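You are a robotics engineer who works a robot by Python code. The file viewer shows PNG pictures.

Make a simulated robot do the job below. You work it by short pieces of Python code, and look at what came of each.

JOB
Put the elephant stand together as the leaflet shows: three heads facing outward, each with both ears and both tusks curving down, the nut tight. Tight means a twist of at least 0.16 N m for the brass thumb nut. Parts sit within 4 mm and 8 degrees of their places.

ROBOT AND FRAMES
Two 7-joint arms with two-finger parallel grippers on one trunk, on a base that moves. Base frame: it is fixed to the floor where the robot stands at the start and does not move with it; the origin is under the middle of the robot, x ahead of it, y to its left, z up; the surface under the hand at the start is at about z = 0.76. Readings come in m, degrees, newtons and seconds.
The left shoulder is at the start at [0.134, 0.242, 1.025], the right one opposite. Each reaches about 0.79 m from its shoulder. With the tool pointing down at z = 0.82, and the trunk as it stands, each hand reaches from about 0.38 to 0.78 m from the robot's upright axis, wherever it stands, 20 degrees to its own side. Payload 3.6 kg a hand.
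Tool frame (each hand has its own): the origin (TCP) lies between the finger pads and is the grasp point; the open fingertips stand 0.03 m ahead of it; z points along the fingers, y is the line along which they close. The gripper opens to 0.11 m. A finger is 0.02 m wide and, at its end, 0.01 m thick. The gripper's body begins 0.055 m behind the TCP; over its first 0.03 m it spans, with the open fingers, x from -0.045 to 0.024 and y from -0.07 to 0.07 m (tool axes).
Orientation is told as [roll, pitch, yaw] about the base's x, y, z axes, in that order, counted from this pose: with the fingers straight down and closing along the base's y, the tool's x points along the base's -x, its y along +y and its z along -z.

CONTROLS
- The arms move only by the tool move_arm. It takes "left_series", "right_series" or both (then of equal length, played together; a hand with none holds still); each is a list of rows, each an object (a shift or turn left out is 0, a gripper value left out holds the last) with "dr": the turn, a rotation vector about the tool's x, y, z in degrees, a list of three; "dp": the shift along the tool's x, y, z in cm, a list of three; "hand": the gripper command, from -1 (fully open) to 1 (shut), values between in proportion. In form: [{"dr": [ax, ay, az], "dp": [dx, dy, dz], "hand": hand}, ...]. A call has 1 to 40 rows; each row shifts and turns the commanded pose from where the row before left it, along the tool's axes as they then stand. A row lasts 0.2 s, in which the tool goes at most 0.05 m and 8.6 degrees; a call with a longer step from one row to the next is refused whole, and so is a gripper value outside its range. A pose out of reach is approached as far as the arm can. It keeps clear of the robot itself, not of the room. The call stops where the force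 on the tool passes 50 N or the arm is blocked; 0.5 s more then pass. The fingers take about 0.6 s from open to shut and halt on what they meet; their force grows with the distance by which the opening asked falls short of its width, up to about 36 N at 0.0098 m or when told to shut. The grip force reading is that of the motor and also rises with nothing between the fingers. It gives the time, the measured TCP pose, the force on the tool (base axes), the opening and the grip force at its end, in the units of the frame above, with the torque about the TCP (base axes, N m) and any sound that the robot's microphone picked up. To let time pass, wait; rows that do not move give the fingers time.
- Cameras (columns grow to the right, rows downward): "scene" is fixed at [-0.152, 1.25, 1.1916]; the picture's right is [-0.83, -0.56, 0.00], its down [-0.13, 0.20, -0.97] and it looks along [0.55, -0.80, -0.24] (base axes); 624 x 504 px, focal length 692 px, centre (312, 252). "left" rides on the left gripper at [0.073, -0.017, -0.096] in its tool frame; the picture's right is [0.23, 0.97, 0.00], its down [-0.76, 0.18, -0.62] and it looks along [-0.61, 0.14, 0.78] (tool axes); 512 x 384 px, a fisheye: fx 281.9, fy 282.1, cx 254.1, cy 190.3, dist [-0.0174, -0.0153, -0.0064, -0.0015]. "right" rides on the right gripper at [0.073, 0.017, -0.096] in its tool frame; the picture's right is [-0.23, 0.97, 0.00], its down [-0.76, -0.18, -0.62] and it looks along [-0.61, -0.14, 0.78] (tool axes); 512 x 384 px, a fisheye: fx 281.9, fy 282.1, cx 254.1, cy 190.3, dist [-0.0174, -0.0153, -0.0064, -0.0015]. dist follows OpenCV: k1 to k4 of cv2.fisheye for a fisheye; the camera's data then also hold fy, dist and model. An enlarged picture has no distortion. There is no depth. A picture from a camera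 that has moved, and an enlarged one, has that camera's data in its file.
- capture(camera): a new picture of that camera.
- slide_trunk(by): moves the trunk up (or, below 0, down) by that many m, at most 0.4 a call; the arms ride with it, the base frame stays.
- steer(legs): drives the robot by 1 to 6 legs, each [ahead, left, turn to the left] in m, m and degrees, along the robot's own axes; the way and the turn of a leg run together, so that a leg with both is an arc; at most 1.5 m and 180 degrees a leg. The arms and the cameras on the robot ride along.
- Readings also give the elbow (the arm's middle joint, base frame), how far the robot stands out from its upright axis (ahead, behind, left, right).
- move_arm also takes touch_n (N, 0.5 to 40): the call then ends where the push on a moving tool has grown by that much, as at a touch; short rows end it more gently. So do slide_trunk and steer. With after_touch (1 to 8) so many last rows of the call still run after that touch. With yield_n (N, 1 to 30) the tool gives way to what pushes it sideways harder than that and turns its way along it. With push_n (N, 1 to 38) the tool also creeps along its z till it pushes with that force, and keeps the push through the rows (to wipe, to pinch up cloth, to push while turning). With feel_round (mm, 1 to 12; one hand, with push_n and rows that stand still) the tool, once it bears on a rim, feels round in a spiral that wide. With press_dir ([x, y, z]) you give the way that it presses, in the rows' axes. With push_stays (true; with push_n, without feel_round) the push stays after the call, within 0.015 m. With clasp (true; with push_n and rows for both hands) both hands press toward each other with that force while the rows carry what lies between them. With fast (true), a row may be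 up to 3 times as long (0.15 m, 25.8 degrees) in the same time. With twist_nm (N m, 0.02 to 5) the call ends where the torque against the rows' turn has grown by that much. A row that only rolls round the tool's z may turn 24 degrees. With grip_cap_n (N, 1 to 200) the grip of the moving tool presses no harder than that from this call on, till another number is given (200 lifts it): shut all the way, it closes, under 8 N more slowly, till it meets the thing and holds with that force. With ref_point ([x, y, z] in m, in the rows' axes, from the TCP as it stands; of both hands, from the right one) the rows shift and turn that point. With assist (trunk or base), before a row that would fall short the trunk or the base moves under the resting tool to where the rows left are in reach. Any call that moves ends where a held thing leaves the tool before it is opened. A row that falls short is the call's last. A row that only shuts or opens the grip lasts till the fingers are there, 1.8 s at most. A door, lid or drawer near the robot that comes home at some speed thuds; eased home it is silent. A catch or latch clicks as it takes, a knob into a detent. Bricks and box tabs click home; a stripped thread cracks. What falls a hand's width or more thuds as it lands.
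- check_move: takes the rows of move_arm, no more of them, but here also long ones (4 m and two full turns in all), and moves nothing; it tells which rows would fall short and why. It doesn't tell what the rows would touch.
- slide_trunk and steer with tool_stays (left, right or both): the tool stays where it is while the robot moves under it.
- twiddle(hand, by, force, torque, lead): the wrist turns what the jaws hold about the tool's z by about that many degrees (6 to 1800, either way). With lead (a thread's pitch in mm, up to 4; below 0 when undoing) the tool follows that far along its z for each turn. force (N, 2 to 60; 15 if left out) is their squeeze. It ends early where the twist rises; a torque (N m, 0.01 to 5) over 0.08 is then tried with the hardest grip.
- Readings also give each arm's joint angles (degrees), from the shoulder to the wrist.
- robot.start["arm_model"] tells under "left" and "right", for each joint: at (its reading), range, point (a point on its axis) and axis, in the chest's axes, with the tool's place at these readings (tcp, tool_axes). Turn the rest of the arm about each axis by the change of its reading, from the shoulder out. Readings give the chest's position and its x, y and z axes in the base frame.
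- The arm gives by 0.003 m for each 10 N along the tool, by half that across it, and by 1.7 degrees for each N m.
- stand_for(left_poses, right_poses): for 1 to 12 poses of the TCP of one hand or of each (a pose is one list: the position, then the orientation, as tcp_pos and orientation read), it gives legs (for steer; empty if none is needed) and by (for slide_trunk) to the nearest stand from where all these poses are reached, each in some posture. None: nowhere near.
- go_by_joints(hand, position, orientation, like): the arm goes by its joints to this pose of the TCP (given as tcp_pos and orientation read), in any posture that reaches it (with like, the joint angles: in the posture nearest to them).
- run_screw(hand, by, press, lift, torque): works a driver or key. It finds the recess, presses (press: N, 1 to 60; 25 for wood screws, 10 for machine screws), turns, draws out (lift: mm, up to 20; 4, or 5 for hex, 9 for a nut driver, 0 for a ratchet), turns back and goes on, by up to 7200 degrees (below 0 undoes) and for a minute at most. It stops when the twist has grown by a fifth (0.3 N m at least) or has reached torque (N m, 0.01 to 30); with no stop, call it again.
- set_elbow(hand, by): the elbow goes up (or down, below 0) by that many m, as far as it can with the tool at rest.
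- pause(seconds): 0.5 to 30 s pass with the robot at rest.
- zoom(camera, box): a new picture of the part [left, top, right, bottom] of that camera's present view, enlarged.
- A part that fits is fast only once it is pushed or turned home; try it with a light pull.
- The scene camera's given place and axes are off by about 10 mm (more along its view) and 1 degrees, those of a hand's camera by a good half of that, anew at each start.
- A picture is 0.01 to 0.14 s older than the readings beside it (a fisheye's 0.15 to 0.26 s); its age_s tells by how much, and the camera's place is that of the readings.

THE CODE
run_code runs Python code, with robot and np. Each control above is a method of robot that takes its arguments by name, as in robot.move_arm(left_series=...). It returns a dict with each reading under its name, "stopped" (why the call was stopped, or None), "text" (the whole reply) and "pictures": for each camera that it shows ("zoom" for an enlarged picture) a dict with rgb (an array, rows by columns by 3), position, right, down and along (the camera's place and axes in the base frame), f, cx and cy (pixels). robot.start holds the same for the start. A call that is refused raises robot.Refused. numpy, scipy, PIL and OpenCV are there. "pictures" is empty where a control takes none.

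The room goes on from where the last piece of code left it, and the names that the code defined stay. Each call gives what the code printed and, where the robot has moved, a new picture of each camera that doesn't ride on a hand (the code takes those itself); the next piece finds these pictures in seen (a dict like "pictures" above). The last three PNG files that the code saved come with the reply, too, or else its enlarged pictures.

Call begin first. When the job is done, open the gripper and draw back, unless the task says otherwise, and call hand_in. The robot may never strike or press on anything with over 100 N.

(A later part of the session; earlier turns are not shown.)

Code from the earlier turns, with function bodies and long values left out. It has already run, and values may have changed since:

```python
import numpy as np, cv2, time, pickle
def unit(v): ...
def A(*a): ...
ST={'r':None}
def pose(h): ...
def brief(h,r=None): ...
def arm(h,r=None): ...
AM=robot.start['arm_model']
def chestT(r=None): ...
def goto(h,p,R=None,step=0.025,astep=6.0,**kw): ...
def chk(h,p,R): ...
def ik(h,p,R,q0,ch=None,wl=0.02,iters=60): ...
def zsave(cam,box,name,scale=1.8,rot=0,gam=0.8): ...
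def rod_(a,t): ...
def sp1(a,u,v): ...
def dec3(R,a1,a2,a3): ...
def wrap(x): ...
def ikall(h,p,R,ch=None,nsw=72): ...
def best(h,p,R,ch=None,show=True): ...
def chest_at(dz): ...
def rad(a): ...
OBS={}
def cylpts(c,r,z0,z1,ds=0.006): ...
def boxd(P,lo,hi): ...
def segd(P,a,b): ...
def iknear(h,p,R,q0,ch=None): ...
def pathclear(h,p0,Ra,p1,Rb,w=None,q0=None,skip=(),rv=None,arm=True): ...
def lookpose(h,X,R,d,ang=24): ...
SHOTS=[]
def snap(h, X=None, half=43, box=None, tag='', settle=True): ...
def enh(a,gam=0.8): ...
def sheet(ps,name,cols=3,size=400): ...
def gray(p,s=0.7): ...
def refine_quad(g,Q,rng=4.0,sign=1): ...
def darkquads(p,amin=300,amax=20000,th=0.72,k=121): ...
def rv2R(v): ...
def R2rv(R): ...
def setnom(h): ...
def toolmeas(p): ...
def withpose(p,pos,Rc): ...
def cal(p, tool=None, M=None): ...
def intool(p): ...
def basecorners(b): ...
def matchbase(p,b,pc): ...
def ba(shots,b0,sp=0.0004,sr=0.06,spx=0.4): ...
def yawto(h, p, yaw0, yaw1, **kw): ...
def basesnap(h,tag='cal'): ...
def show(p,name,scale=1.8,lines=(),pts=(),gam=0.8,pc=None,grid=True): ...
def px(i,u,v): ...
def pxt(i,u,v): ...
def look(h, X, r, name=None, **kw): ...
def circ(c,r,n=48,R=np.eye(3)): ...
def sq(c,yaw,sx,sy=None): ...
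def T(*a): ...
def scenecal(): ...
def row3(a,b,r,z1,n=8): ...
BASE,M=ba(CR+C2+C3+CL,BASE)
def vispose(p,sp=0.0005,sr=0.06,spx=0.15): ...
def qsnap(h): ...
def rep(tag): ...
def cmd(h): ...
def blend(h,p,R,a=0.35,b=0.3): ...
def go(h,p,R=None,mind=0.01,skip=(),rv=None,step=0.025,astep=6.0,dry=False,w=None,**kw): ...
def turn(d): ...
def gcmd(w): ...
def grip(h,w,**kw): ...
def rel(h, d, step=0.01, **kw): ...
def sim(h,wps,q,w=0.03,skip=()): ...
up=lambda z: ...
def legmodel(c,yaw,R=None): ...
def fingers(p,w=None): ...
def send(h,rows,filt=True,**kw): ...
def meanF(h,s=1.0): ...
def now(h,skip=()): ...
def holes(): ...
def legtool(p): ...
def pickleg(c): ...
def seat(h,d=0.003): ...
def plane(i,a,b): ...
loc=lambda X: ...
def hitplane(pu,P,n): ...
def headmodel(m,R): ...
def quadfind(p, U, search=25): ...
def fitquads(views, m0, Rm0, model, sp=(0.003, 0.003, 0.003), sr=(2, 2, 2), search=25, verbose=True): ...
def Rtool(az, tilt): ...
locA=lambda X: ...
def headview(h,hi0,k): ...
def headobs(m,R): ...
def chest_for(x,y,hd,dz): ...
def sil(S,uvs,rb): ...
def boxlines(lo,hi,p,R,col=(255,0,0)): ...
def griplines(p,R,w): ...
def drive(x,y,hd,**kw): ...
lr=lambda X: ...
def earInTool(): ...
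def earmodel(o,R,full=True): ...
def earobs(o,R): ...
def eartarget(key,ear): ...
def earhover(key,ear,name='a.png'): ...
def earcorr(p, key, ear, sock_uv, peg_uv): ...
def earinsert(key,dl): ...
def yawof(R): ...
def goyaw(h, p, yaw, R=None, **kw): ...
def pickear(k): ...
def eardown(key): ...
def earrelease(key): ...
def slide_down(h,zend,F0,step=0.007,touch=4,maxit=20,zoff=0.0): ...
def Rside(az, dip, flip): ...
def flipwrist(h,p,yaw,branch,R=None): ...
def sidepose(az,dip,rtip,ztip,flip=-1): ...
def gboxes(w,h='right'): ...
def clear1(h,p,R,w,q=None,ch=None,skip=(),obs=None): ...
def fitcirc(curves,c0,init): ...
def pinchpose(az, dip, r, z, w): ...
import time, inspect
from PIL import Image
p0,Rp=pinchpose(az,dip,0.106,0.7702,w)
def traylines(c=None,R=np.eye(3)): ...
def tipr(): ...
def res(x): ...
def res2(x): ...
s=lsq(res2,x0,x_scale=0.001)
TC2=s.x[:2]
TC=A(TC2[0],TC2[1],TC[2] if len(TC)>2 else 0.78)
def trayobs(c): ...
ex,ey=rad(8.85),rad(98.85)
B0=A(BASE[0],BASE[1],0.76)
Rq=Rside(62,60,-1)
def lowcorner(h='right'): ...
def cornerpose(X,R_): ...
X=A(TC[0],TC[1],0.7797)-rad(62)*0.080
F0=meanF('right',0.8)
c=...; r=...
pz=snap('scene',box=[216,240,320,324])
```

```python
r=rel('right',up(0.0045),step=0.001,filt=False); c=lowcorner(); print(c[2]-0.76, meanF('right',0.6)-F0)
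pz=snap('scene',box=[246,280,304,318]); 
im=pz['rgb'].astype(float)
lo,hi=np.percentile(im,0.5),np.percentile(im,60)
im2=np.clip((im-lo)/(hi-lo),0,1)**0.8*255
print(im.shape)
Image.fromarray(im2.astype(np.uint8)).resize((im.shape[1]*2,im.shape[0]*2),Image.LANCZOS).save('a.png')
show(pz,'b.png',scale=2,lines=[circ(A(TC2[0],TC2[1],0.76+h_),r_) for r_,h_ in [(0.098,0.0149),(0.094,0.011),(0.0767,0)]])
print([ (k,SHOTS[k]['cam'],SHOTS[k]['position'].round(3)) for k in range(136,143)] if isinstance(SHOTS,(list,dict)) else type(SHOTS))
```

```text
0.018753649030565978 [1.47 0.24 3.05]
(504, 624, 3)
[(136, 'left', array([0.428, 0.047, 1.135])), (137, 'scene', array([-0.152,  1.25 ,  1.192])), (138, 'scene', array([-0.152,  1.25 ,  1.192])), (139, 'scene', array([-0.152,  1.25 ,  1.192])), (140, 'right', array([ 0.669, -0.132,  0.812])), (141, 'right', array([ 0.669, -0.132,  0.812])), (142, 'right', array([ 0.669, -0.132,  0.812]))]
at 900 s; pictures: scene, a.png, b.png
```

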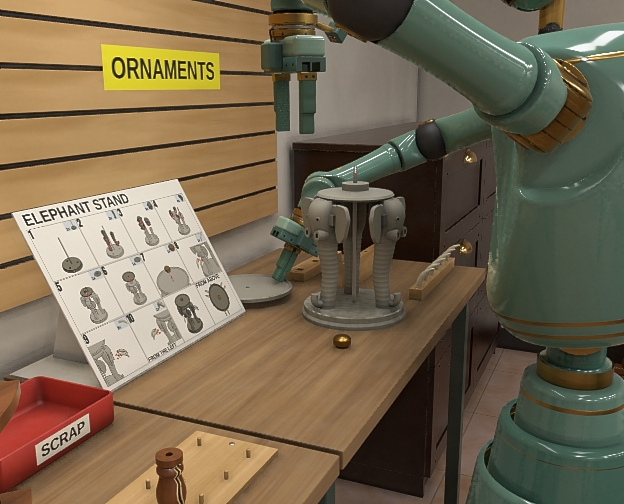

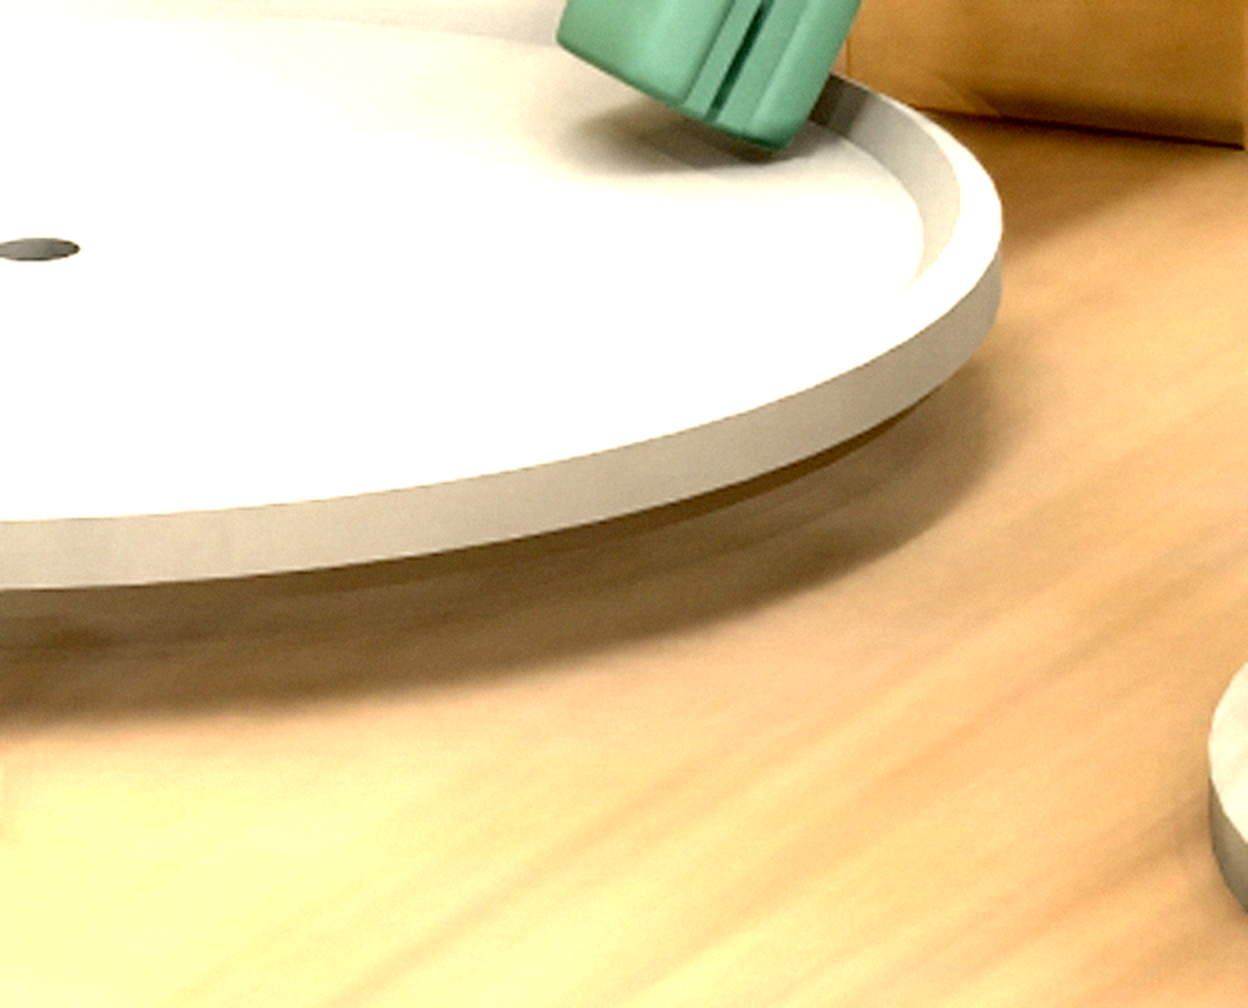

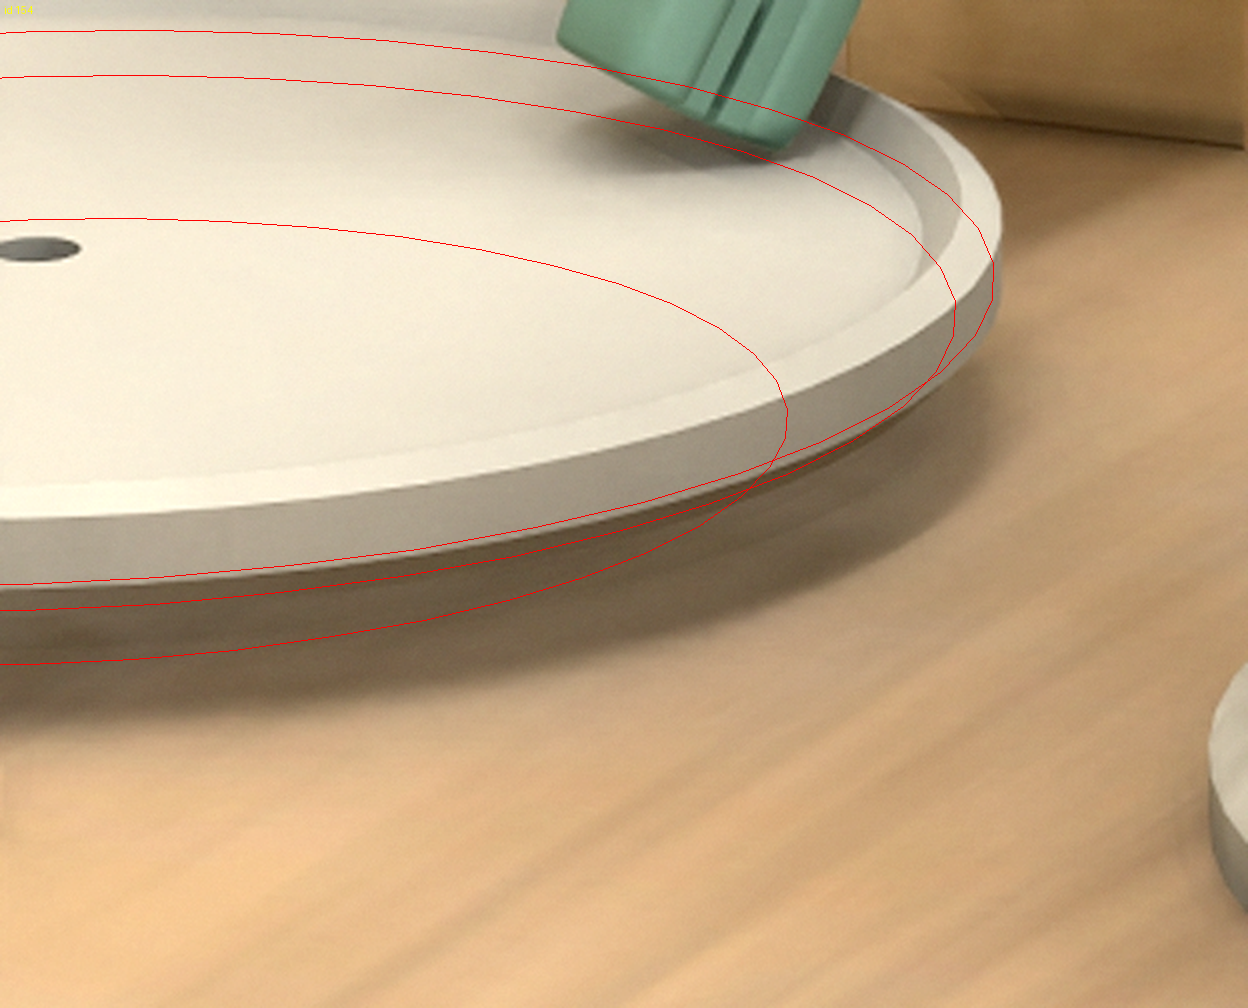

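```python
for i in range(7):
    d=up(-0.002)-rad(62)*(0.0011 if i>0 else 0.0)
    r=rel('right',d,step=0.001,touch_n=12,filt=False); c=lowcorner(); f=meanF('right',0.6)-F0
    print(r['stopped'] is not None,np.hypot(*(c[:2]-TC[:2])).round(4),(c[2]-0.76).round(4),f)
    if f[2]>14 or r['stopped']: break
pz=snap('scene',box=[216,240,320,324]) ; show(pz,'a.png',scale=2,lines=[circ(A(TC2[0],TC2[1],0.76+s.x[3+2*j]),s.x[2+2*j]) for j in (1,)])
```

```text
False 0.0799 0.0188 [-0.52 -2.12  7.74]
False 0.0801 0.0187 [ 0.73 -0.44  8.88]
False 0.0809 0.0163 [ 0.87 -1.41  9.11]
False 0.0827 0.0133 [-0.07 -1.59  8.45]
False 0.0841 0.0123 [ 0.97 -1.3   8.5 ]
False 0.0842 0.012 [ 1.61  1.14 12.49]
False 0.0842 0.0119 [ 0.86  1.05 14.58]
at 914 s; pictures: scene, a.png
```

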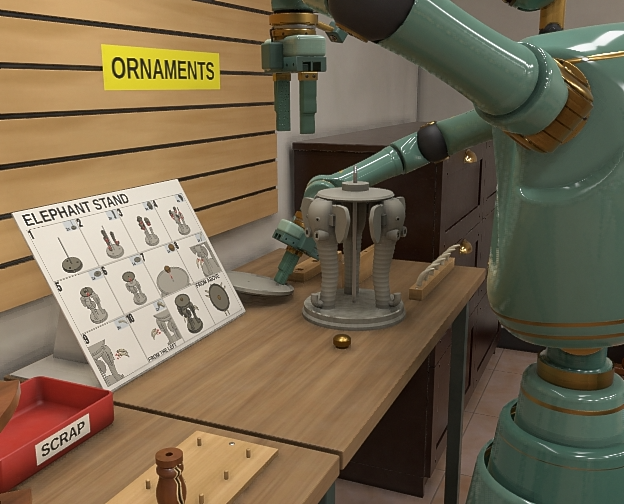

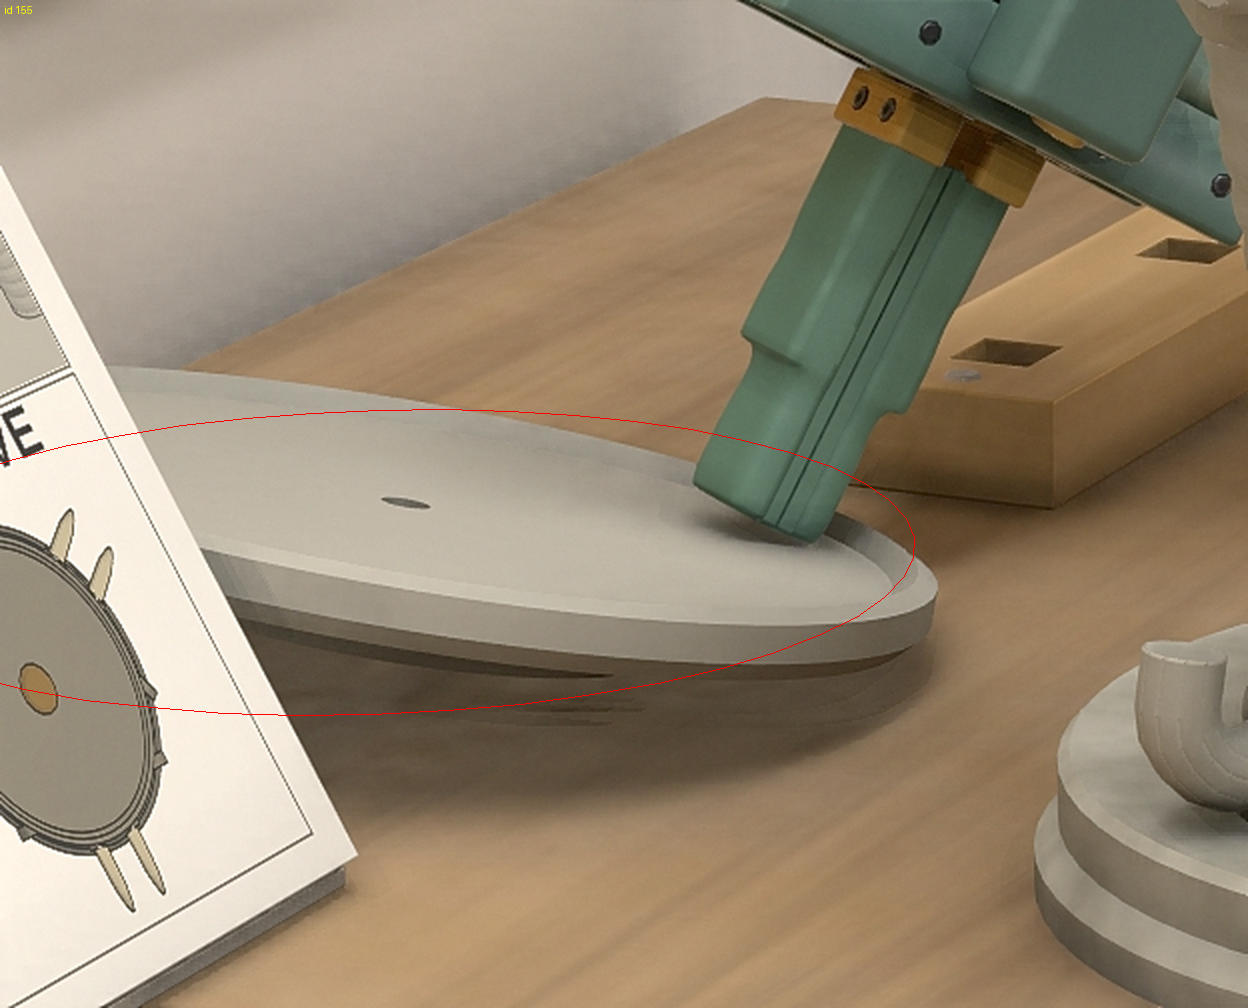

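```python
for i in range(4):
    d=up(0.0035)+rad(62)*0.0016
    r=rel('right',d,step=0.0008,filt=False); c=lowcorner(); f=meanF('right',0.5)-F0
    print(np.hypot(*(c[:2]-TC[:2])).round(4),(c[2]-0.76).round(4),f)
pw,Rw=pose('right'); Wc=pw-Rw[:,2]*0.19
pz=snap('scene',box=[260,130,400,280])
v=unit(Wc-pz['position']); e1=unit(np.cross(v,A(0,0,1))); e2=np.cross(v,e1); t=np.radians(np.arange(0,361,5))
show(pz,'a.png',scale=2,lines=[Wc+r_*(np.outer(np.cos(t),e1)+np.outer(np.sin(t),e2)) for r_ in (0.04,0.056,0.072)])
```

```text
0.084 0.0122 [0.63 0.94 7.31]
0.0832 0.0139 [-0.06 -1.61  8.48]
0.0817 0.0182 [0.14 0.83 8.67]
0.0799 0.019 [-0.53  0.39  3.6 ]
at 922 s; pictures: scene, a.png
```

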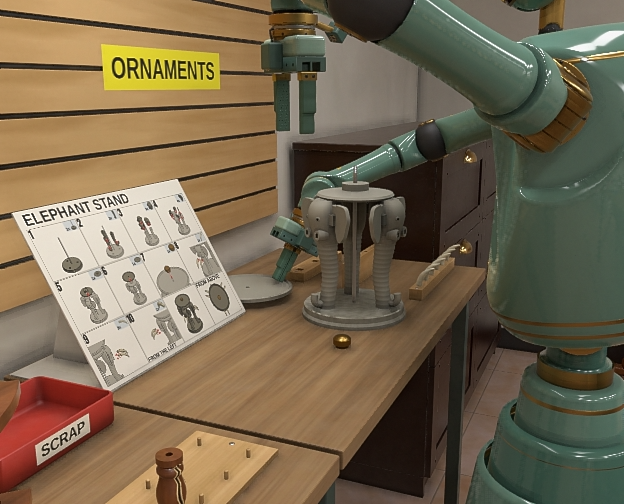

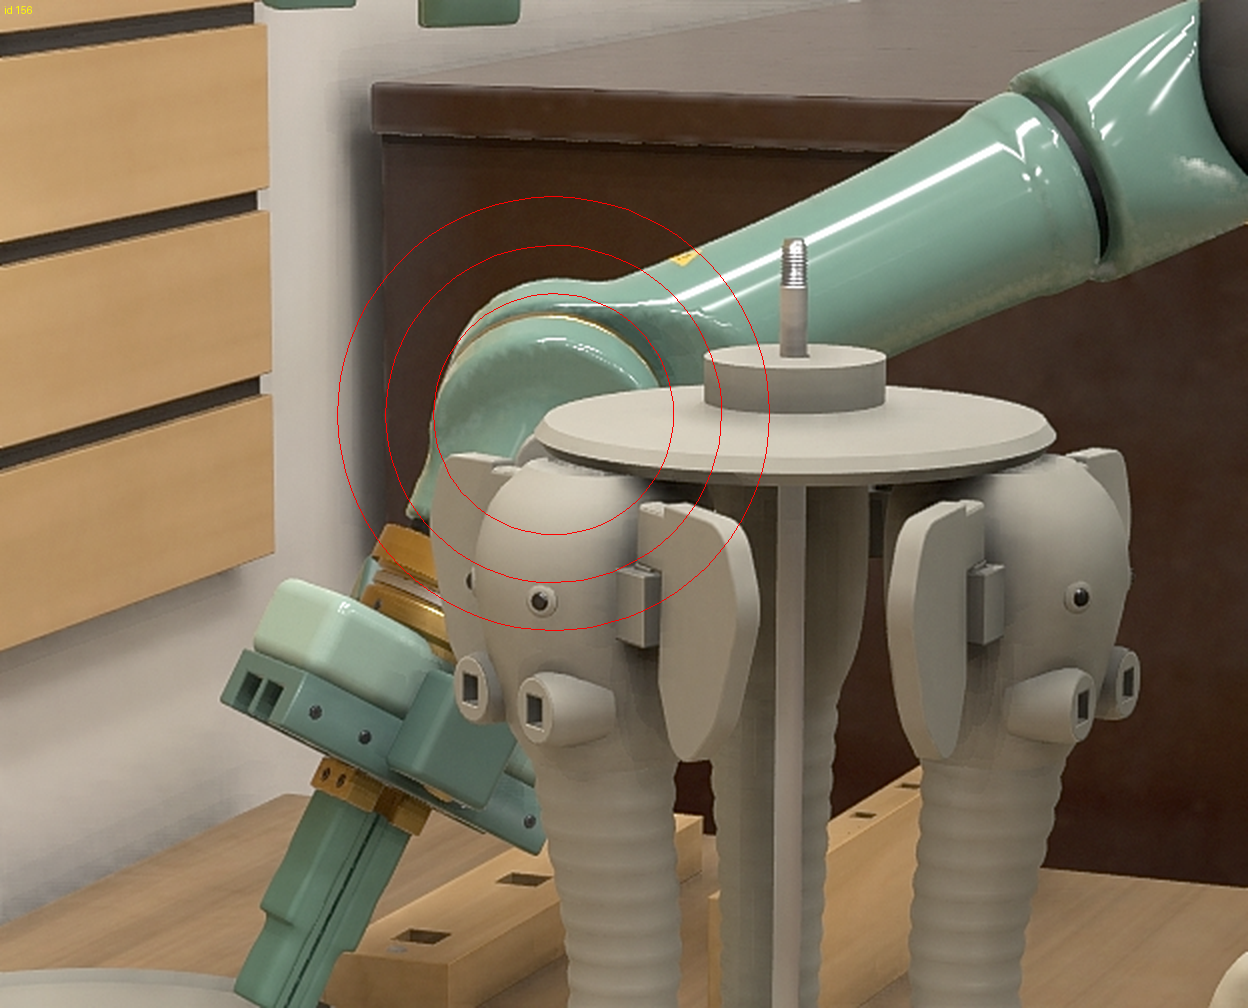

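```python
r=rel('right',up(0.0022),step=0.0008,filt=False); c=lowcorner(); print(c[2]-0.76, meanF('right',0.5)-F0)
print(ST.keys() if isinstance(ST,dict) else type(ST))
print({k:(v if not isinstance(v,dict) else list(v.keys())) for k,v in ST.items() if k not in ('pictures','text')})
print(AM['right'])
```

```text
0.01974137190898495 [ 0.02  0.22 -0.22]
dict_keys(['r', ('ds', 'right'), ('ds', 'left')])
{'r': ['stopped', 'text', 'clock', 'left_tcp_pos', 'left_orientation', 'left_wrist_force', 'left_mean force', 'left_wrist_torque', 'left_gripper_width', 'left_grasp_force', 'left_joint angles', 'left_elbow', 'right_tcp_pos', 'right_orientation', 'right_wrist_force', 'right_mean force', 'right_wrist_torque', 'right_gripper_width', 'right_grasp_force', 'right_joint angles', 'right_elbow', 'trunk travel left (down, up)', 'robot x, y, heading', 'stands out', 'chest position', 'chest axes', 'pictures'], ('ds', 'right'): array([0.6009, 0.6011, 0.6012, 0.6014, 0.6016, 0.6018, 0.6019, 0.602 , 0.6022, 0.6023, 0.6024, 0.6025, 0.6025, 0.6026, 0.6027, 0.6027, 0.6027, 0.6028, 0.6028,
       0.6028, 0.6027, 0.6027, 0.6027, 0.6026, 0.6026, 0.6025, 0.6024, 0.6023, 0.6022, 0.6021, 0.602 , 0.6018, 0.6017, 0.6015, 0.6013, 0.6012, 0.601 , 0.6008,
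       0.6005, 0.6003, 0.6001, 0.5998, 0.5995, 0.5993, 0.599 , 0.5987, 0.5984, 0.598 , 0.5977, 0.5974, 0.597 , 0.5966, 0.5963, 0.5959, 0.5955, 0.5951, 0.5946,
       0.5942, 0.5937, 0.5933, 0.5928, 0.5923, 0.5918, 0.5913, 0.5908, 0.5903, 0.5898, 0.5892, 0.5887, 0.5881, 0.5875, 0.5869, 0.5863, 0.5857, 0.5851, 0.5844,
       0.5838, 0.5831, 0.5824, 0.5818, 0.5811, 0.5804, 0.5797, 0.5789, 0.5782, 0.5774, 0.5767, 0.5759, 0.5751, 0.5743, 0.5735, 0.5727, 0.5719, 0.5711, 0.5702,
       0.5694, 0.5685, 0.5676, 0.5667, 0.5658, 0.5649, 0.564 , 0.5631, 0.5621, 0.5612, 0.5602, 0.5592, 0.5582, 0.5572, 0.5562, 0.5552, 0.5542, 0.5531, 0.5521,
       0.551 , 0.55  , 0.5489, 0.5478, 0.5467, 0.5456, 0.5445, 0.5433, 0.5422, 0.541 , 0.5399, 0.5387, 0.5375, 0.5363, 0.5351, 0.5339, 0.5327, 0.5314, 0.5302,
       0.5289, 0.5277, 0.5264, 0.5251, 0.5238, 0.5225, 0.5212, 0.5199, 0.5185, 0.5172, 0.5158, 0.5145, 0.5131, 0.5117, 0.5103, 0.5089, 0.5075, 0.5061, 0.5047,
       0.5032, 0.5018, 0.5003, 0.4988, 0.4973, 0.4959, 0.4944, 0.4929, 0.4913, 0.4898, 0.4883, 0.4867, 0.4852, 0.4836, 0.482 , 0.4805, 0.4789, 0.4773, 0.4757,
       0.474 , 0.4724, 0.4708, 0.4691, 0.4675, 0.4658, 0.4641, 0.4625, 0.4608, 0.4591, 0.4574, 0.4557, 0.4539, 0.4522, 0.4505, 0.4487, 0.447 , 0.4452, 0.4434,
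       0.4416, 0.4398, 0.438 , 0.4362, 0.4344, 0.4326, 0.4308, 0.4289, 0.4271, 0.4252, 0.4233, 0.4215, 0.4196, 0.4177, 0.4158, 0.4139, 0.412 , 0.4101, 0.4081,
       0.4062, 0.4043, 0.4023, 0.4003, 0.3984, 0.3964, 0.3944, 0.3924, 0.3904, 0.3884, 0.3864, 0.3844, 0.3824, 0.3803, 0.3783, 0.3763, 0.3742, 0.3721, 0.3701,
       0.368 , 0.3659, 0.3638, 0.3617, 0.3596, 0.3575, 0.3554, 0.3533, 0.3512, 0.349 , 0.3469, 0.3447, 0.3426, 0.3404, 0.3382, 0.3361, 0.3339, 0.3317, 0.3295,
       0.3273, 0.3251, 0.3229, 0.3207, 0.3184, 0.3162, 0.314 , 0.3117, 0.3095, 0.3072, 0.305 , 0.3027, 0.3004, 0.2982, 0.2959, 0.2936, 0.2913, 0.289 , 0.2867,
       0.2844, 0.2821, 0.2798, 0.2774, 0.2751, 0.2728, 0.2704, 0.2681, 0.2658, 0.2634, 0.261 , 0.2587, 0.2563, 0.2539, 0.2516, 0.2492, 0.2468, 0.2444, 0.242 ]), ('ds', 'left'): array([0.601 , 0.6012, 0.6013, 0.6015, 0.6017, 0.6019, 0.602 , 0.6021, 0.6023, 0.6024, 0.6025, 0.6026, 0.6026, 0.6027, 0.6028, 0.6028, 0.6028, 0.6029, 0.6029,
       0.6029, 0.6028, 0.6028, 0.6028, 0.6027, 0.6027, 0.6026, 0.6025, 0.6024, 0.6023, 0.6022, 0.6021, 0.6019, 0.6018, 0.6016, 0.6014, 0.6013, 0.6011, 0.6008,
       0.6006, 0.6004, 0.6002, 0.5999, 0.5996, 0.5994, 0.5991, 0.5988, 0.5985, 0.5981, 0.5978, 0.5975, 0.5971, 0.5967, 0.5963, 0.596 , 0.5956, 0.5951, 0.5947,
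       0.5943, 0.5938, 0.5934, 0.5929, 0.5924, 0.5919, 0.5914, 0.5909, 0.5904, 0.5898, 0.5893, 0.5887, 0.5882, 0.5876, 0.587 , 0.5864, 0.5858, 0.5851, 0.5845,
       0.5839, 0.5832, 0.5825, 0.5818, 0.5811, 0.5804, 0.5797, 0.579 , 0.5783, 0.5775, 0.5768, 0.576 , 0.5752, 0.5744, 0.5736, 0.5728, 0.572 , 0.5711, 0.5703,
       0.5694, 0.5686, 0.5677, 0.5668, 0.5659, 0.565 , 0.5641, 0.5631, 0.5622, 0.5612, 0.5603, 0.5593, 0.5583, 0.5573, 0.5563, 0.5553, 0.5542, 0.5532, 0.5522,
       0.5511, 0.55  , 0.5489, 0.5478, 0.5467, 0.5456, 0.5445, 0.5434, 0.5422, 0.5411, 0.5399, 0.5387, 0.5376, 0.5364, 0.5352, 0.5339, 0.5327, 0.5315, 0.5302,
       0.529 , 0.5277, 0.5264, 0.5252, 0.5239, 0.5226, 0.5212, 0.5199, 0.5186, 0.5172, 0.5159, 0.5145, 0.5131, 0.5118, 0.5104, 0.509 , 0.5075, 0.5061, 0.5047,
       0.5032, 0.5018, 0.5003, 0.4989, 0.4974, 0.4959, 0.4944, 0.4929, 0.4914, 0.4898, 0.4883, 0.4868, 0.4852, 0.4836, 0.4821, 0.4805, 0.4789, 0.4773, 0.4757,
       0.4741, 0.4724, 0.4708, 0.4692, 0.4675, 0.4658, 0.4642, 0.4625, 0.4608, 0.4591, 0.4574, 0.4557, 0.454 , 0.4522, 0.4505, 0.4487, 0.447 , 0.4452, 0.4434,
       0.4416, 0.4399, 0.4381, 0.4362, 0.4344, 0.4326, 0.4308, 0.4289, 0.4271, 0.4252, 0.4234, 0.4215, 0.4196, 0.4177, 0.4158, 0.4139, 0.412 , 0.4101, 0.4081,
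       0.4062, 0.4043, 0.4023, 0.4004, 0.3984, 0.3964, 0.3944, 0.3924, 0.3904, 0.3884, 0.3864, 0.3844, 0.3824, 0.3803, 0.3783, 0.3763, 0.3742, 0.3721, 0.3701,
       0.368 , 0.3659, 0.3638, 0.3617, 0.3596, 0.3575, 0.3554, 0.3533, 0.3511, 0.349 , 0.3469, 0.3447, 0.3426, 0.3404, 0.3382, 0.3361, 0.3339, 0.3317, 0.3295,
       0.3273, 0.3251, 0.3229, 0.3207, 0.3184, 0.3162, 0.314 , 0.3117, 0.3095, 0.3072, 0.305 , 0.3027, 0.3004, 0.2982, 0.2959, 0.2936, 0.2913, 0.289 , 0.2867,
       0.2844, 0.2821, 0.2797, 0.2774, 0.2751, 0.2728, 0.2704, 0.2681, 0.2657, 0.2634, 0.261 , 0.2586, 0.2563, 0.2539, 0.2515, 0.2491, 0.2468, 0.2444, 0.242 ])}
{'at': [133.33, 43.85, -76.99, 127.97, -101.69, 126.73, -135.29], 'range': [[-66.0, 170.0], [-23.0, 147.0], [-147.0, 147.0], [2.0, 144.0], [-164.0, 164.0], [-164.0, 164.0], [-172.0, 172.0]], 'point': [[0.0193, -0.1737, 0.0001], [0.0193, -0.2417, 0.0001], [0.0683, -0.3065, 0.0465], [0.1927, -0.4373, 0.1729], [0.2054, -0.3503, 0.213], [0.1942, -0.1584, 0.2502], [0.2117, -0.1584, 0.1981]], 'axis': [[0.0, -1.0, 0.0], [0.6866, 0.0, -0.727], [0.5243, -0.6928, 0.4952], [-0.7824, -0.1623, 0.6013], [-0.0576, 0.9802, 0.1897], [-0.4174, 0.6152, -0.6688], [0.3197, -0.0001, -0.9475]], 'slides': [False, False, False, False, False, False, False], 'tcp': [0.2549, -0.1584, 0.0701], 'tool_axes': [[-0.9475, -0.0001, -0.3197], [-0.0001, 1.0, -0.0002], [0.3197, -0.0001, -0.9475]]}
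at 924 s; pictures: scene
```

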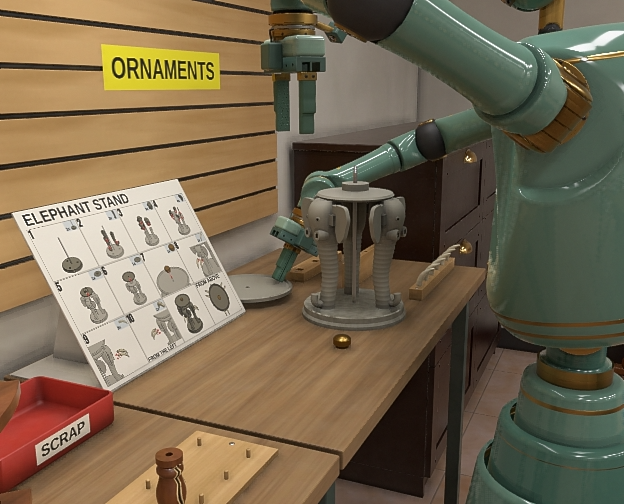

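```python
def joints(h,q,ch=None):
    if ch is None: ch=chestT()
    m=AM[h]; P_=np.array(m['point'],float); Ax=np.array(m['axis'],float); Ax/=np.linalg.norm(Ax,axis=1)[:,None]
    for i in range(7):
        Rj=rv2R(Ax[i]*np.radians(q[i]-m['at'][i])) if True else None
        P_[i+1:]=P_[i]+(P_[i+1:]-P_[i])@Rj.T; Ax[i+1:]=Ax[i+1:]@Rj.T
    return ch[0]+P_@ch[1].T, Ax@ch[1].T
from scipy.spatial.transform import Rotation as Rot
def rv2R_(v): return Rot.from_rotvec(v).as_matrix()
print(np.allclose(rv2R(A(0,0,0.5)),rv2R_(A(0,0,0.5))))
q=np.array(ST['r']['right_joint angles']); Pj,Aj=joints('right',q); pw,Rw=pose('right')
print(Pj[5],pw-Rw[:,2]*0.19,Pj[3],ST['r']['right_elbow'],Aj[6],Rw[:,2])
o=iknear('right',p0,Rp,q); print(type(o), o)
print(ST['r']['trunk travel left (down, up)'])
```

```text
True
[ 0.6616 -0.0511  0.9765] [ 0.6622 -0.0501  0.9764] [ 0.4766 -0.2454  1.0852] [0.4773, -0.2452, 1.085] [ 0.2369  0.4388 -0.8668] [ 0.2354  0.4394 -0.8669]
<class 'tuple'> (array([ 49.4332,  41.8506, -61.3687,  73.1435, -80.7668,  34.8448,  19.2086]), np.float64(45.091413615885145))
[-0.297, 0.466]
at 924 s; pictures: none, as the robot has not moved
```

```python
TH=np.radians(13.7); RF=0.05
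def tiltframe(c,azf,th=TH):
    # tray frame (origin: foot centre) when pressed at the side azf
    u=rad(azf); ax=np.cross(up(1),u); Rt=rv2R_(ax*th); piv=A(c[0],c[1],0.76)+u*RF
    return piv-Rt@(u*RF),Rt
def deep(c,az,dip,rtip=0.066,back=0.0,azf=None):
    o,Rt=tiltframe(c,az if azf is None else azf); R_=Rside(az,dip,-1)
    p_=o+Rt@(-rad(az)*(rtip+0.031+back)+up(0.0175))
    return p_,R_
def cyld(P_,c,ax,r_,hl):
    d=P_-c; a=d@ax; rr=np.linalg.norm(d-np.outer(a,ax),axis=1)
    da,dr=np.abs(a)-hl,rr-r_
    return np.where((da<0)&(dr<0),np.maximum(da,dr),np.hypot(np.maximum(da,0),np.maximum(dr,0)))
def clr(h,p_,R_,w,q,obs,ch=None):
    out=[]; Pj,Aj=joints(h,q,ch)
    for k,P_ in obs.items():
        Q=(P_-p_)@R_
        for nm,(lo,hi) in gboxes(w,h).items(): out.append((float(boxd(Q,np.array(lo),np.array(hi)).min()),k,nm))
        out.append((float(cyld(Q,A(0,0,-0.14),A(0,0,1),0.04,0.035).min()),k,'neck'))
        out.append((float(cyld(P_,Pj[5],Aj[5],0.043,0.06).min()),k,'wrist'))
        out.append((float(segd(P_,Pj[3],Pj[5]).min()-0.052),k,'fore'))
        out.append((float(segd(P_,Pj[1],Pj[3]).min()-0.062),k,'upper'))
    for nm,(lo,hi) in gboxes(w,h).items():
        Cn=np.array([[a,b,c] for a in (lo[0],hi[0]) for b in (lo[1],hi[1]) for c in (lo[2],hi[2])])@R_.T+p_
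        out.append((float(Cn[:,2].min()-0.76),'table',nm))
    out.sort(); return [(round(a,4),b,c) for a,b,c in out]
ob={k:v for k,v in OBS.items() if k in ('ears','legs','base','L1','H1','E11','E1-1','tusks')}
q0=np.array([49.4,41.9,-61.4,73.1,-80.8,34.8,19.2])
resl=[]
for cx,cy in [(0.745,0.1),(0.73,0.08),(0.715,0.08),(0.73,0.07),(0.745,0.075),(0.76,0.08)]:
  for dip in [16,20,24]:
    row=[]
    for az_ in [60,66,72,78,84,90]:
        m=(9,)
        for back in (0,0.045):
            p_,R_=deep((cx,cy),az_,dip,back=back); q,_=iknear('right',p_,R_,q0)
            if q is None: m=(-1,'ik',''); break
            m=min(m,clr('right',p_,R_,0.03,q,ob)[0])
        row.append('%d:%.0f%s/%s'%(az_,m[0]*1000,m[1][:2],m[2][:2]))
    print((cx,cy),dip,' '.join(row))
```

```text
(0.745, 0.1) 16 60:-23ea/wr 66:-18ea/wr 72:-10ea/wr 78:-7le/bo 84:-1000ik/ 90:-1000ik/
(0.745, 0.1) 20 60:-12ea/wr 66:-9ea/wr 72:-3le/bo 78:-3le/bo 84:-1000ik/ 90:-1000ik/
(0.745, 0.1) 24 60:-2ea/wr 66:0ea/wr 72:1le/bo 78:1le/bo 84:1le/bo 90:-1000ik/
(0.73, 0.08) 16 60:-20ea/wr 66:-23ea/wr 72:-16ea/wr 78:-6le/bo 84:-7le/bo 90:-1000ik/
(0.73, 0.08) 20 60:-12ea/wr 66:-13ea/wr 72:-7ea/wr 78:-2le/bo 84:-3le/bo 90:-1000ik/
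(0.73, 0.08) 24 60:-13ea/bo 66:-4ea/wr 72:2ea/wr 78:2le/bo 84:1le/bo 90:-1000ik/
(0.715, 0.08) 16 60:-20ea/bo 66:-23ea/wr 72:-22ea/wr 78:-11ea/wr 84:-7le/bo 90:-1000ik/
(0.715, 0.08) 20 60:-21ea/bo 66:-14ea/wr 72:-13ea/wr 78:-3ea/wr 84:-3le/bo 90:-1000ik/
(0.715, 0.08) 24 60:-23ea/bo 66:-9ea/bo 72:-2ea/wr 78:3le/bo 84:1le/bo 90:1le/bo
(0.73, 0.07) 16 60:-19ea/wr 66:-22ea/wr 72:-16ea/wr 78:-7le/bo 84:-7le/bo 90:-1000ik/
(0.73, 0.07) 20 60:-12ea/wr 66:-13ea/wr 72:-8ea/wr 78:-3le/bo 84:-3le/bo 90:-1000ik/
(0.73, 0.07) 24 60:-14ea/bo 66:-4ea/wr 72:1ea/wr 78:1le/bo 84:1le/bo 90:-1000ik/
(0.745, 0.075) 16 60:-22ea/wr 66:-20ea/wr 72:-11ea/wr 78:-7le/bo 84:-1000ik/ 90:-1000ik/
(0.745, 0.075) 20 60:-13ea/wr 66:-10ea/wr 72:-3ea/wr 78:-3le/bo 84:-1000ik/ 90:-1000ik/
(0.745, 0.075) 24 60:-3ea/bo 66:-2ea/wr 72:1le/bo 78:1le/bo 84:-1000ik/ 90:-1000ik/
(0.76, 0.08) 16 60:-22ea/wr 66:-15ea/wr 72:-7le/bo 78:-1000ik/ 84:-1000ik/ 90:-1000ik/
(0.76, 0.08) 20 60:-12ea/wr 66:-6ea/wr 72:-3le/bo 78:-3le/bo 84:-1000ik/ 90:-1000ik/
(0.76, 0.08) 24 60:-2ea/wr 66:1le/bo 72:1le/bo 78:1le/bo 84:-1000ik/ 90:-1000ik/
at 924 s; pictures: none, as the robot has not moved
```

```python
def deep(c,az,dip,w,ins=0.032,back=0.0,gap=0.003,azf=None):
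    o,Rt=tiltframe(c,az if azf is None else azf); R_=Rside(az,dip,-1); n=-R_[:,1]
    E=o+Rt@(-rad(az)*0.094+up(0.011))
    return E+R_[:,2]*(ins-back-0.031)+n*(w/2-gap),R_
for cx,cy in [(0.745,0.1),(0.73,0.08),(0.72,0.08),(0.735,0.07)]:
  for dip,w_ in [(20,0.055),(22,0.065),(25,0.08)]:
    row=[]
    for az_ in [66,72,78,84]:
        m=(9,)
        for back in (0,0.045):
            p_,R_=deep((cx,cy),az_,dip,w_,back=back); q,_=iknear('right',p_,R_,q0)
            if q is None: m=(-1,'ik',''); break
            m=min(m,clr('right',p_,R_,w_,q,ob)[0])
        row.append('%d:%.0f%s/%s'%(az_,m[0]*1000,m[1][:2],m[2][:2]))
    print((cx,cy),dip,w_,' '.join(row))
qL=np.array(ST['r']['left_joint angles']); print(qL)
```

```text
(0.745, 0.1) 20 0.055 66:2ea/wr 72:11le/bo 78:11le/bo 84:11le/bo
(0.745, 0.1) 22 0.065 66:14ea/wr 72:18le/bo 78:18le/bo 84:18le/bo
(0.745, 0.1) 25 0.08 66:19ta/f+ 72:19ta/f+ 78:19ta/f+ 84:19ta/f+
(0.73, 0.08) 20 0.055 66:-1ea/wr 72:5ea/wr 78:11le/bo 84:11le/bo
(0.73, 0.08) 22 0.065 66:8ea/wr 72:15ea/wr 78:17le/F+ 84:16le/F+
(0.73, 0.08) 25 0.08 66:19ta/f+ 72:19ta/f+ 78:18le/F+ 84:17le/F+
(0.72, 0.08) 20 0.055 66:-2ea/wr 72:1ea/wr 78:11le/bo 84:11le/bo
(0.72, 0.08) 22 0.065 66:6ea/bo 72:11ea/wr 78:17le/F+ 84:16le/F+
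(0.72, 0.08) 25 0.08 66:18ea/bo 72:19ta/f+ 78:18le/F+ 84:18le/F+
(0.735, 0.07) 20 0.055 66:-1ea/wr 72:6ea/wr 78:11le/bo 84:11le/F+
(0.735, 0.07) 22 0.065 66:9ea/wr 72:14le/F+ 78:12le/F+ 84:12le/F+
(0.735, 0.07) 25 0.08 66:17le/F+ 72:15le/F+ 78:13le/F+ 84:12le/F+
[ 136.4   55.6 -102.6  111.8 -106.7  124.3 -119. ]
at 924 s; pictures: none, as the robot has not moved
```

```python
def Rdir(az,dip,roll):
    return Rside(az,dip,-1)@rv2R_(A(0,0,np.radians(roll)))
def tipcontact(R_,w=0.0):
    Cn=np.array([[a,b,0.031] for a in (-0.01,0.01) for b in (-0.01-w/2,0.01+w/2)])@R_.T
    m=Cn[:,2].min(); return Cn[Cn[:,2]<m+0.0006].mean(0)
obL={k:v for k,v in OBS.items() if k in ('rod','base','L2','H2','E2-1','E21','capS','easel','leaflet','wall','E11','H1')}
cT=A(0.735,0.085,0.76); Xp=cT+rad(80)*0.081+up(0.0197)
out=[]
for az_ in [-30,-15,0,15,30]:
  for dip in [40,50,60,70]:
    for roll in [0,90,180,270]:
        R_=Rdir(az_,dip,roll); p_=Xp-tipcontact(R_)-up(0.008)
        q,mg=iknear('left',p_,R_,qL)
        if q is None: continue
        c_=clr('left',p_,R_,0.0,q,obL); c_=[a for a in c_ if not(a[1]=='table' and a[2][0] in 'fF')]
        out.append((c_[0],az_,dip,roll,q.round(0).tolist(),round(float(mg))))
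out.sort(reverse=True)
for o in out[:14]: print(o)
```

```text
((0.0028, 'leaflet', 'F-'), -15, 50, 180, [71.0, -4.0, -82.0, 37.0, 58.0, -42.0, -52.0], 166)
((0.0018, 'H2', 'fore'), -15, 50, 0, [68.0, -4.0, -74.0, 37.0, -150.0, 45.0, -78.0], 80)
((0.0017, 'leaflet', 'F+'), -15, 50, 90, [74.0, -4.0, -90.0, 37.0, -137.0, 39.0, -160.0], 85)
((-0.0005, 'H2', 'fore'), -15, 50, 270, [65.0, -6.0, -63.0, 37.0, -158.0, 48.0, 6.0], 125)
((-0.0011, 'leaflet', 'F-'), -30, 50, 180, [61.0, -10.0, -34.0, 31.0, -158.0, 51.0, 54.0], 173)
((-0.0011, 'leaflet', 'F+'), -30, 50, 0, [69.0, -4.0, -71.0, 31.0, -126.0, 41.0, -113.0], 83)
((-0.0011, 'H2', 'fore'), -15, 40, 0, [71.0, 2.0, -94.0, 48.0, -158.0, 31.0, -44.0], 93)
((-0.0012, 'leaflet', 'F+'), -15, 40, 90, [71.0, 2.0, -94.0, 48.0, -158.0, 31.0, -134.0], 93)
((-0.002, 'H2', 'fore'), -15, 40, 270, [88.0, -7.0, -141.0, 48.0, 34.0, -18.0, -71.0], 143)
((-0.0023, 'H2', 'fore'), -15, 40, 180, [89.0, -8.0, -143.0, 48.0, -156.0, 18.0, -166.0], 107)
((-0.0047, 'leaflet', 'F-'), -30, 40, 180, [87.0, -4.0, -139.0, 42.0, 34.0, 2.0, -4.0], 140)
((-0.0047, 'leaflet', 'F+'), -30, 40, 0, [60.0, 0.0, -60.0, 42.0, -135.0, 34.0, -111.0], 91)
((-0.0051, 'leaflet', 'F-'), -30, 50, 270, [63.0, -9.0, -43.0, 31.0, -151.0, 49.0, -32.0], 87)
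((-0.0051, 'leaflet', 'F-'), -30, 40, 270, [54.0, -6.0, -35.0, 42.0, -152.0, 42.0, -36.0], 83)
at 924 s; pictures: none, as the robot has not moved
```

```python
out=[]
t0=time.time()
obL2={k:(v if len(v)<700 else v[::2]) for k,v in obL.items() if k not in ('wall',)}
for cT in [A(0.735,0.08,0.76)]:
 for azf in [100,115,130]:
  Xp=cT+rad(azf)*0.081+up(0.0197)
  for az_ in [-75,-55,-35]:
   for dip in [50,60,70,80]:
    for roll in [0,90,180,270]:
        R_=Rdir(az_,dip,roll); p_=Xp-tipcontact(R_)-up(0.008)
        q,mg=iknear('left',p_,R_,qL)
        if q is None: continue
        c_=clr('left',p_,R_,0.0,q,obL2); c_=[a for a in c_ if not(a[1]=='table' and a[2][0] in 'fF')]
        out.append((c_[0],azf,az_,dip,roll,q.round(0).tolist(),round(float(mg))))
out.sort(reverse=True)
for o in out[:24]: print(o)
print(time.time()-t0)
```

```text
((0.0214, 'easel', 'body'), 130, -55, 50, 270, [65.0, 6.0, -71.0, 51.0, -116.0, 52.0, -50.0], 73)
((0.0214, 'easel', 'body'), 130, -55, 50, 90, [58.0, 2.0, -51.0, 51.0, 79.0, -62.0, -23.0], 187)
((0.0203, 'easel', 'body'), 130, -55, 60, 270, [68.0, -0.0, -68.0, 43.0, -128.0, 64.0, -50.0], 69)
((0.0203, 'easel', 'body'), 130, -55, 60, 90, [66.0, -1.0, -62.0, 43.0, 83.0, -67.0, -16.0], 191)
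((0.0181, 'leaflet', 'cam'), 130, -55, 50, 180, [92.0, -1.0, -140.0, 51.0, -11.0, 22.0, 14.0], 133)
((0.0176, 'leaflet', 'cam'), 130, -55, 60, 180, [59.0, -6.0, -40.0, 43.0, -156.0, 76.0, 29.0], 148)
((0.0131, 'E2-1', 'cam'), 115, -55, 50, 0, [67.0, 3.0, -69.0, 41.0, -111.0, 53.0, -149.0], 72)
((0.0119, 'leaflet', 'f-'), 100, -35, 60, 180, [65.0, -9.0, -45.0, 32.0, -156.0, 64.0, 53.0], 172)
((0.0096, 'leaflet', 'f-'), 100, -35, 50, 180, [56.0, -4.0, -41.0, 47.0, -156.0, 58.0, 54.0], 173)
((0.0096, 'H2', 'fore'), 115, -35, 60, 270, [61.0, -4.0, -51.0, 46.0, -157.0, 68.0, -30.0], 89)
((0.0095, 'H2', 'fore'), 115, -35, 60, 180, [61.0, -4.0, -51.0, 46.0, -157.0, 68.0, 60.0], 179)
((0.0082, 'leaflet', 'F-'), 100, -35, 50, 270, [56.0, -4.0, -41.0, 47.0, -156.0, 58.0, -36.0], 83)
((0.0082, 'leaflet', 'F+'), 100, -35, 50, 90, [63.0, 2.0, -63.0, 47.0, 67.0, -49.0, 2.0], 174)
((0.008, 'E2-1', 'cam'), 100, -35, 50, 0, [64.0, 2.0, -66.0, 47.0, -136.0, 48.0, -112.0], 76)
((0.0068, 'easel', 'body'), 115, -55, 50, 270, [66.0, 3.0, -67.0, 41.0, -114.0, 54.0, -59.0], 71)
((0.0068, 'easel', 'body'), 115, -55, 50, 90, [91.0, -5.0, -147.0, 41.0, -164.0, -30.0, -71.0], 154)
((0.0064, 'easel', 'bump'), 100, -35, 60, 0, [77.0, -5.0, -93.0, 32.0, -108.0, 49.0, -114.0], 80)
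((0.0062, 'H2', 'wrist'), 115, -35, 60, 90, [69.0, 0.0, -73.0, 46.0, 75.0, -59.0, 12.0], 183)
((0.0042, 'easel', 'body'), 115, -55, 60, 270, [75.0, -4.0, -85.0, 30.0, -103.0, 57.0, -57.0], 82)
((0.0042, 'easel', 'body'), 115, -55, 60, 90, [68.0, -6.0, -56.0, 30.0, 83.0, -66.0, -25.0], 191)
((0.0034, 'H2', 'fore'), 130, -55, 70, 270, [78.0, -10.0, -92.0, 25.0, -106.0, 65.0, -53.0], 87)
((0.0032, 'easel', 'bump'), 100, -55, 50, 0, [73.0, -5.0, -79.0, 21.0, -90.0, 51.0, -163.0], 91)
((0.0019, 'easel', 'body'), 100, -35, 60, 270, [68.0, -7.0, -59.0, 32.0, -143.0, 60.0, -32.0], 87)
((0.0019, 'easel', 'body'), 100, -35, 60, 90, [69.0, -6.0, -64.0, 32.0, 74.0, -58.0, 1.0], 183)
9.707764387130737
at 924 s; pictures: none, as the robot has not moved
```

```python
def leftclr(c,azf,az_,dip,roll,ob_=obL2):
    Xp=A(c[0],c[1],0.76)+rad(azf)*0.081+up(0.0197); R_=Rdir(az_,dip,roll); m=(9,)
    for dz,dr in ((-0.008,0.004),(0.03,0)):
        p_=Xp-tipcontact(R_)+up(dz)+rad(azf)*dr
        q,mg=iknear('left',p_,R_,A(65,6,-71,51,-116,52,-50))
        if q is None: return (-1,'ik',''),None
        c_=[a for a in clr('left',p_,R_,0.0,q,ob_) if not(a[1]=='table' and a[2][0] in 'fF')]; m=min(m,c_[0])
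    return m,q
for c in [(0.735,0.078),(0.725,0.078),(0.72,0.085)]:
  for azf in [112,120,128]:
    out=[]
    for az_ in [-55,-48,-41]:
      for dip in [50,60]:
        for roll in [255,285]:
            m,q=leftclr(c,azf,az_,dip,roll); out.append((m,az_,dip,roll,None if q is None else q.round(0).tolist()))
    out.sort(key=lambda a:-a[0][0])
    mr=[]
    for az_ in (78,84,90):
        m=(9,)
        for back in (0,0.045):
            p_,R_=deep(c,az_,24,0.07,back=back,azf=azf); q,_=iknear('right',p_,R_,q0)
            if q is None: m=(-1,'ik',''); break
            m=min(m,clr('right',p_,R_,0.07,q,ob)[0])
        mr.append('%d:%.0f%s/%s'%(az_,m[0]*1000,m[1][:2],m[2][:2]))
    print(c,azf,out[0],mr)
```

```text
(0.735, 0.078) 112 ((0.0168, 'easel', 'body'), -48, 50, 255, [65.0, 6.0, -62.0, 56.0, -131.0, 59.0, -24.0]) ['78:13le/F+', '84:13le/F+', '90:-1000ik/']
(0.735, 0.078) 120 ((0.0171, 'easel', 'body'), -48, 60, 255, [70.0, 2.0, -69.0, 52.0, -134.0, 68.0, -21.0]) ['78:11le/F+', '84:11le/F+', '90:-1000ik/']
(0.735, 0.078) 128 ((0.0204, 'H2', 'wrist'), -55, 60, 255, [71.0, 3.0, -72.0, 52.0, -127.0, 68.0, -29.0]) ['78:8le/F+', '84:9le/F+', '90:-1000ik/']
(0.725, 0.078) 112 ((0.0186, 'H2', 'wrist'), -48, 50, 255, [63.0, 8.0, -61.0, 60.0, -135.0, 60.0, -22.0]) ['78:13le/F+', '84:14le/F+', '90:14le/F+']
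(0.725, 0.078) 120 ((0.0238, 'H2', 'wrist'), -48, 50, 285, [69.0, 11.0, -75.0, 61.0, -122.0, 52.0, -46.0]) ['78:12le/F+', '84:12le/F+', '90:12le/F+']
(0.725, 0.078) 128 ((0.0251, 'easel', 'body'), -55, 50, 285, [69.0, 10.0, -74.0, 59.0, -116.0, 54.0, -58.0]) ['78:9le/F+', '84:10le/F+', '90:10le/F+']
(0.72, 0.085) 112 ((0.0243, 'easel', 'body'), -55, 50, 255, [66.0, 10.0, -67.0, 58.0, -121.0, 59.0, -32.0]) ['78:16ta/f+', '84:17le/F+', '90:17le/F+']
(0.72, 0.085) 120 ((0.0266, 'H2', 'body'), -55, 50, 255, [63.0, 10.0, -63.0, 62.0, -128.0, 62.0, -31.0]) ['78:14ta/f+', '84:15le/F+', '90:16le/F+']
(0.72, 0.085) 128 ((0.03, 'H2', 'body'), -55, 50, 285, [69.0, 12.0, -74.0, 61.0, -117.0, 54.0, -57.0]) ['78:12ta/f+', '84:13le/F+', '90:14le/F+']
at 924 s; pictures: none, as the robot has not moved
```

```python
CT=A(0.72,0.085,0.76); dv=CT[:2]-TC[:2]; azd=np.degrees(np.arctan2(dv[1],dv[0])); print(azd)
rel('right',up(0.006),step=0.002,filt=False)
X=A(TC[0],TC[1],0.7797)+rad(azd)*0.079
Rq=Rside(62,62,-1)
go('right',cornerpose(X+up(0.001)+rad(azd)*0.045,Rq),Rq,skip=('tray',),dry=True)
r=go('right',cornerpose(X+up(0.006),Rq),Rq,skip=('tray',),step=0.008)
F0=meanF('right',0.8)
r=go('right',cornerpose(X+up(0.0008),Rq),Rq,skip=('tray',),step=0.002,touch_n=3)
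for i in range(4):
    r=rel('right',rad(azd)*0.005,step=0.002,touch_n=6,filt=False); c=lowcorner(); f=meanF('right',0.5)-F0
    print(r['stopped'] is not None,np.hypot(*(c[:2]-TC[:2])).round(4),(c[2]-0.76).round(4),f)
    if r['stopped']: break
pz=snap('scene',box=[216,240,320,324]) ; show(pz,'a.png',scale=2,lines=[circ(A(TC2[0],TC2[1],0.76+s.x[3+2*j]),s.x[2+2*j]) for j in (1,)])
```

```text
-139.39126448341594
clear (0.0092, 'ears', 'body', np.float64(1.0)) True [  83.   38. -104.   87. -115.   44.   82.] every row is in reach
False 0.0845 0.0183 [ 0.11 -0.09  0.61]
False 0.0871 0.0182 [-0.04 -0.47  0.94]
False 0.0927 0.0201 [ 0.14 -0.24  0.3 ]
False 0.0976 0.0198 [ 0.3  -0.13  0.44]
at 937 s; pictures: scene, a.png
```

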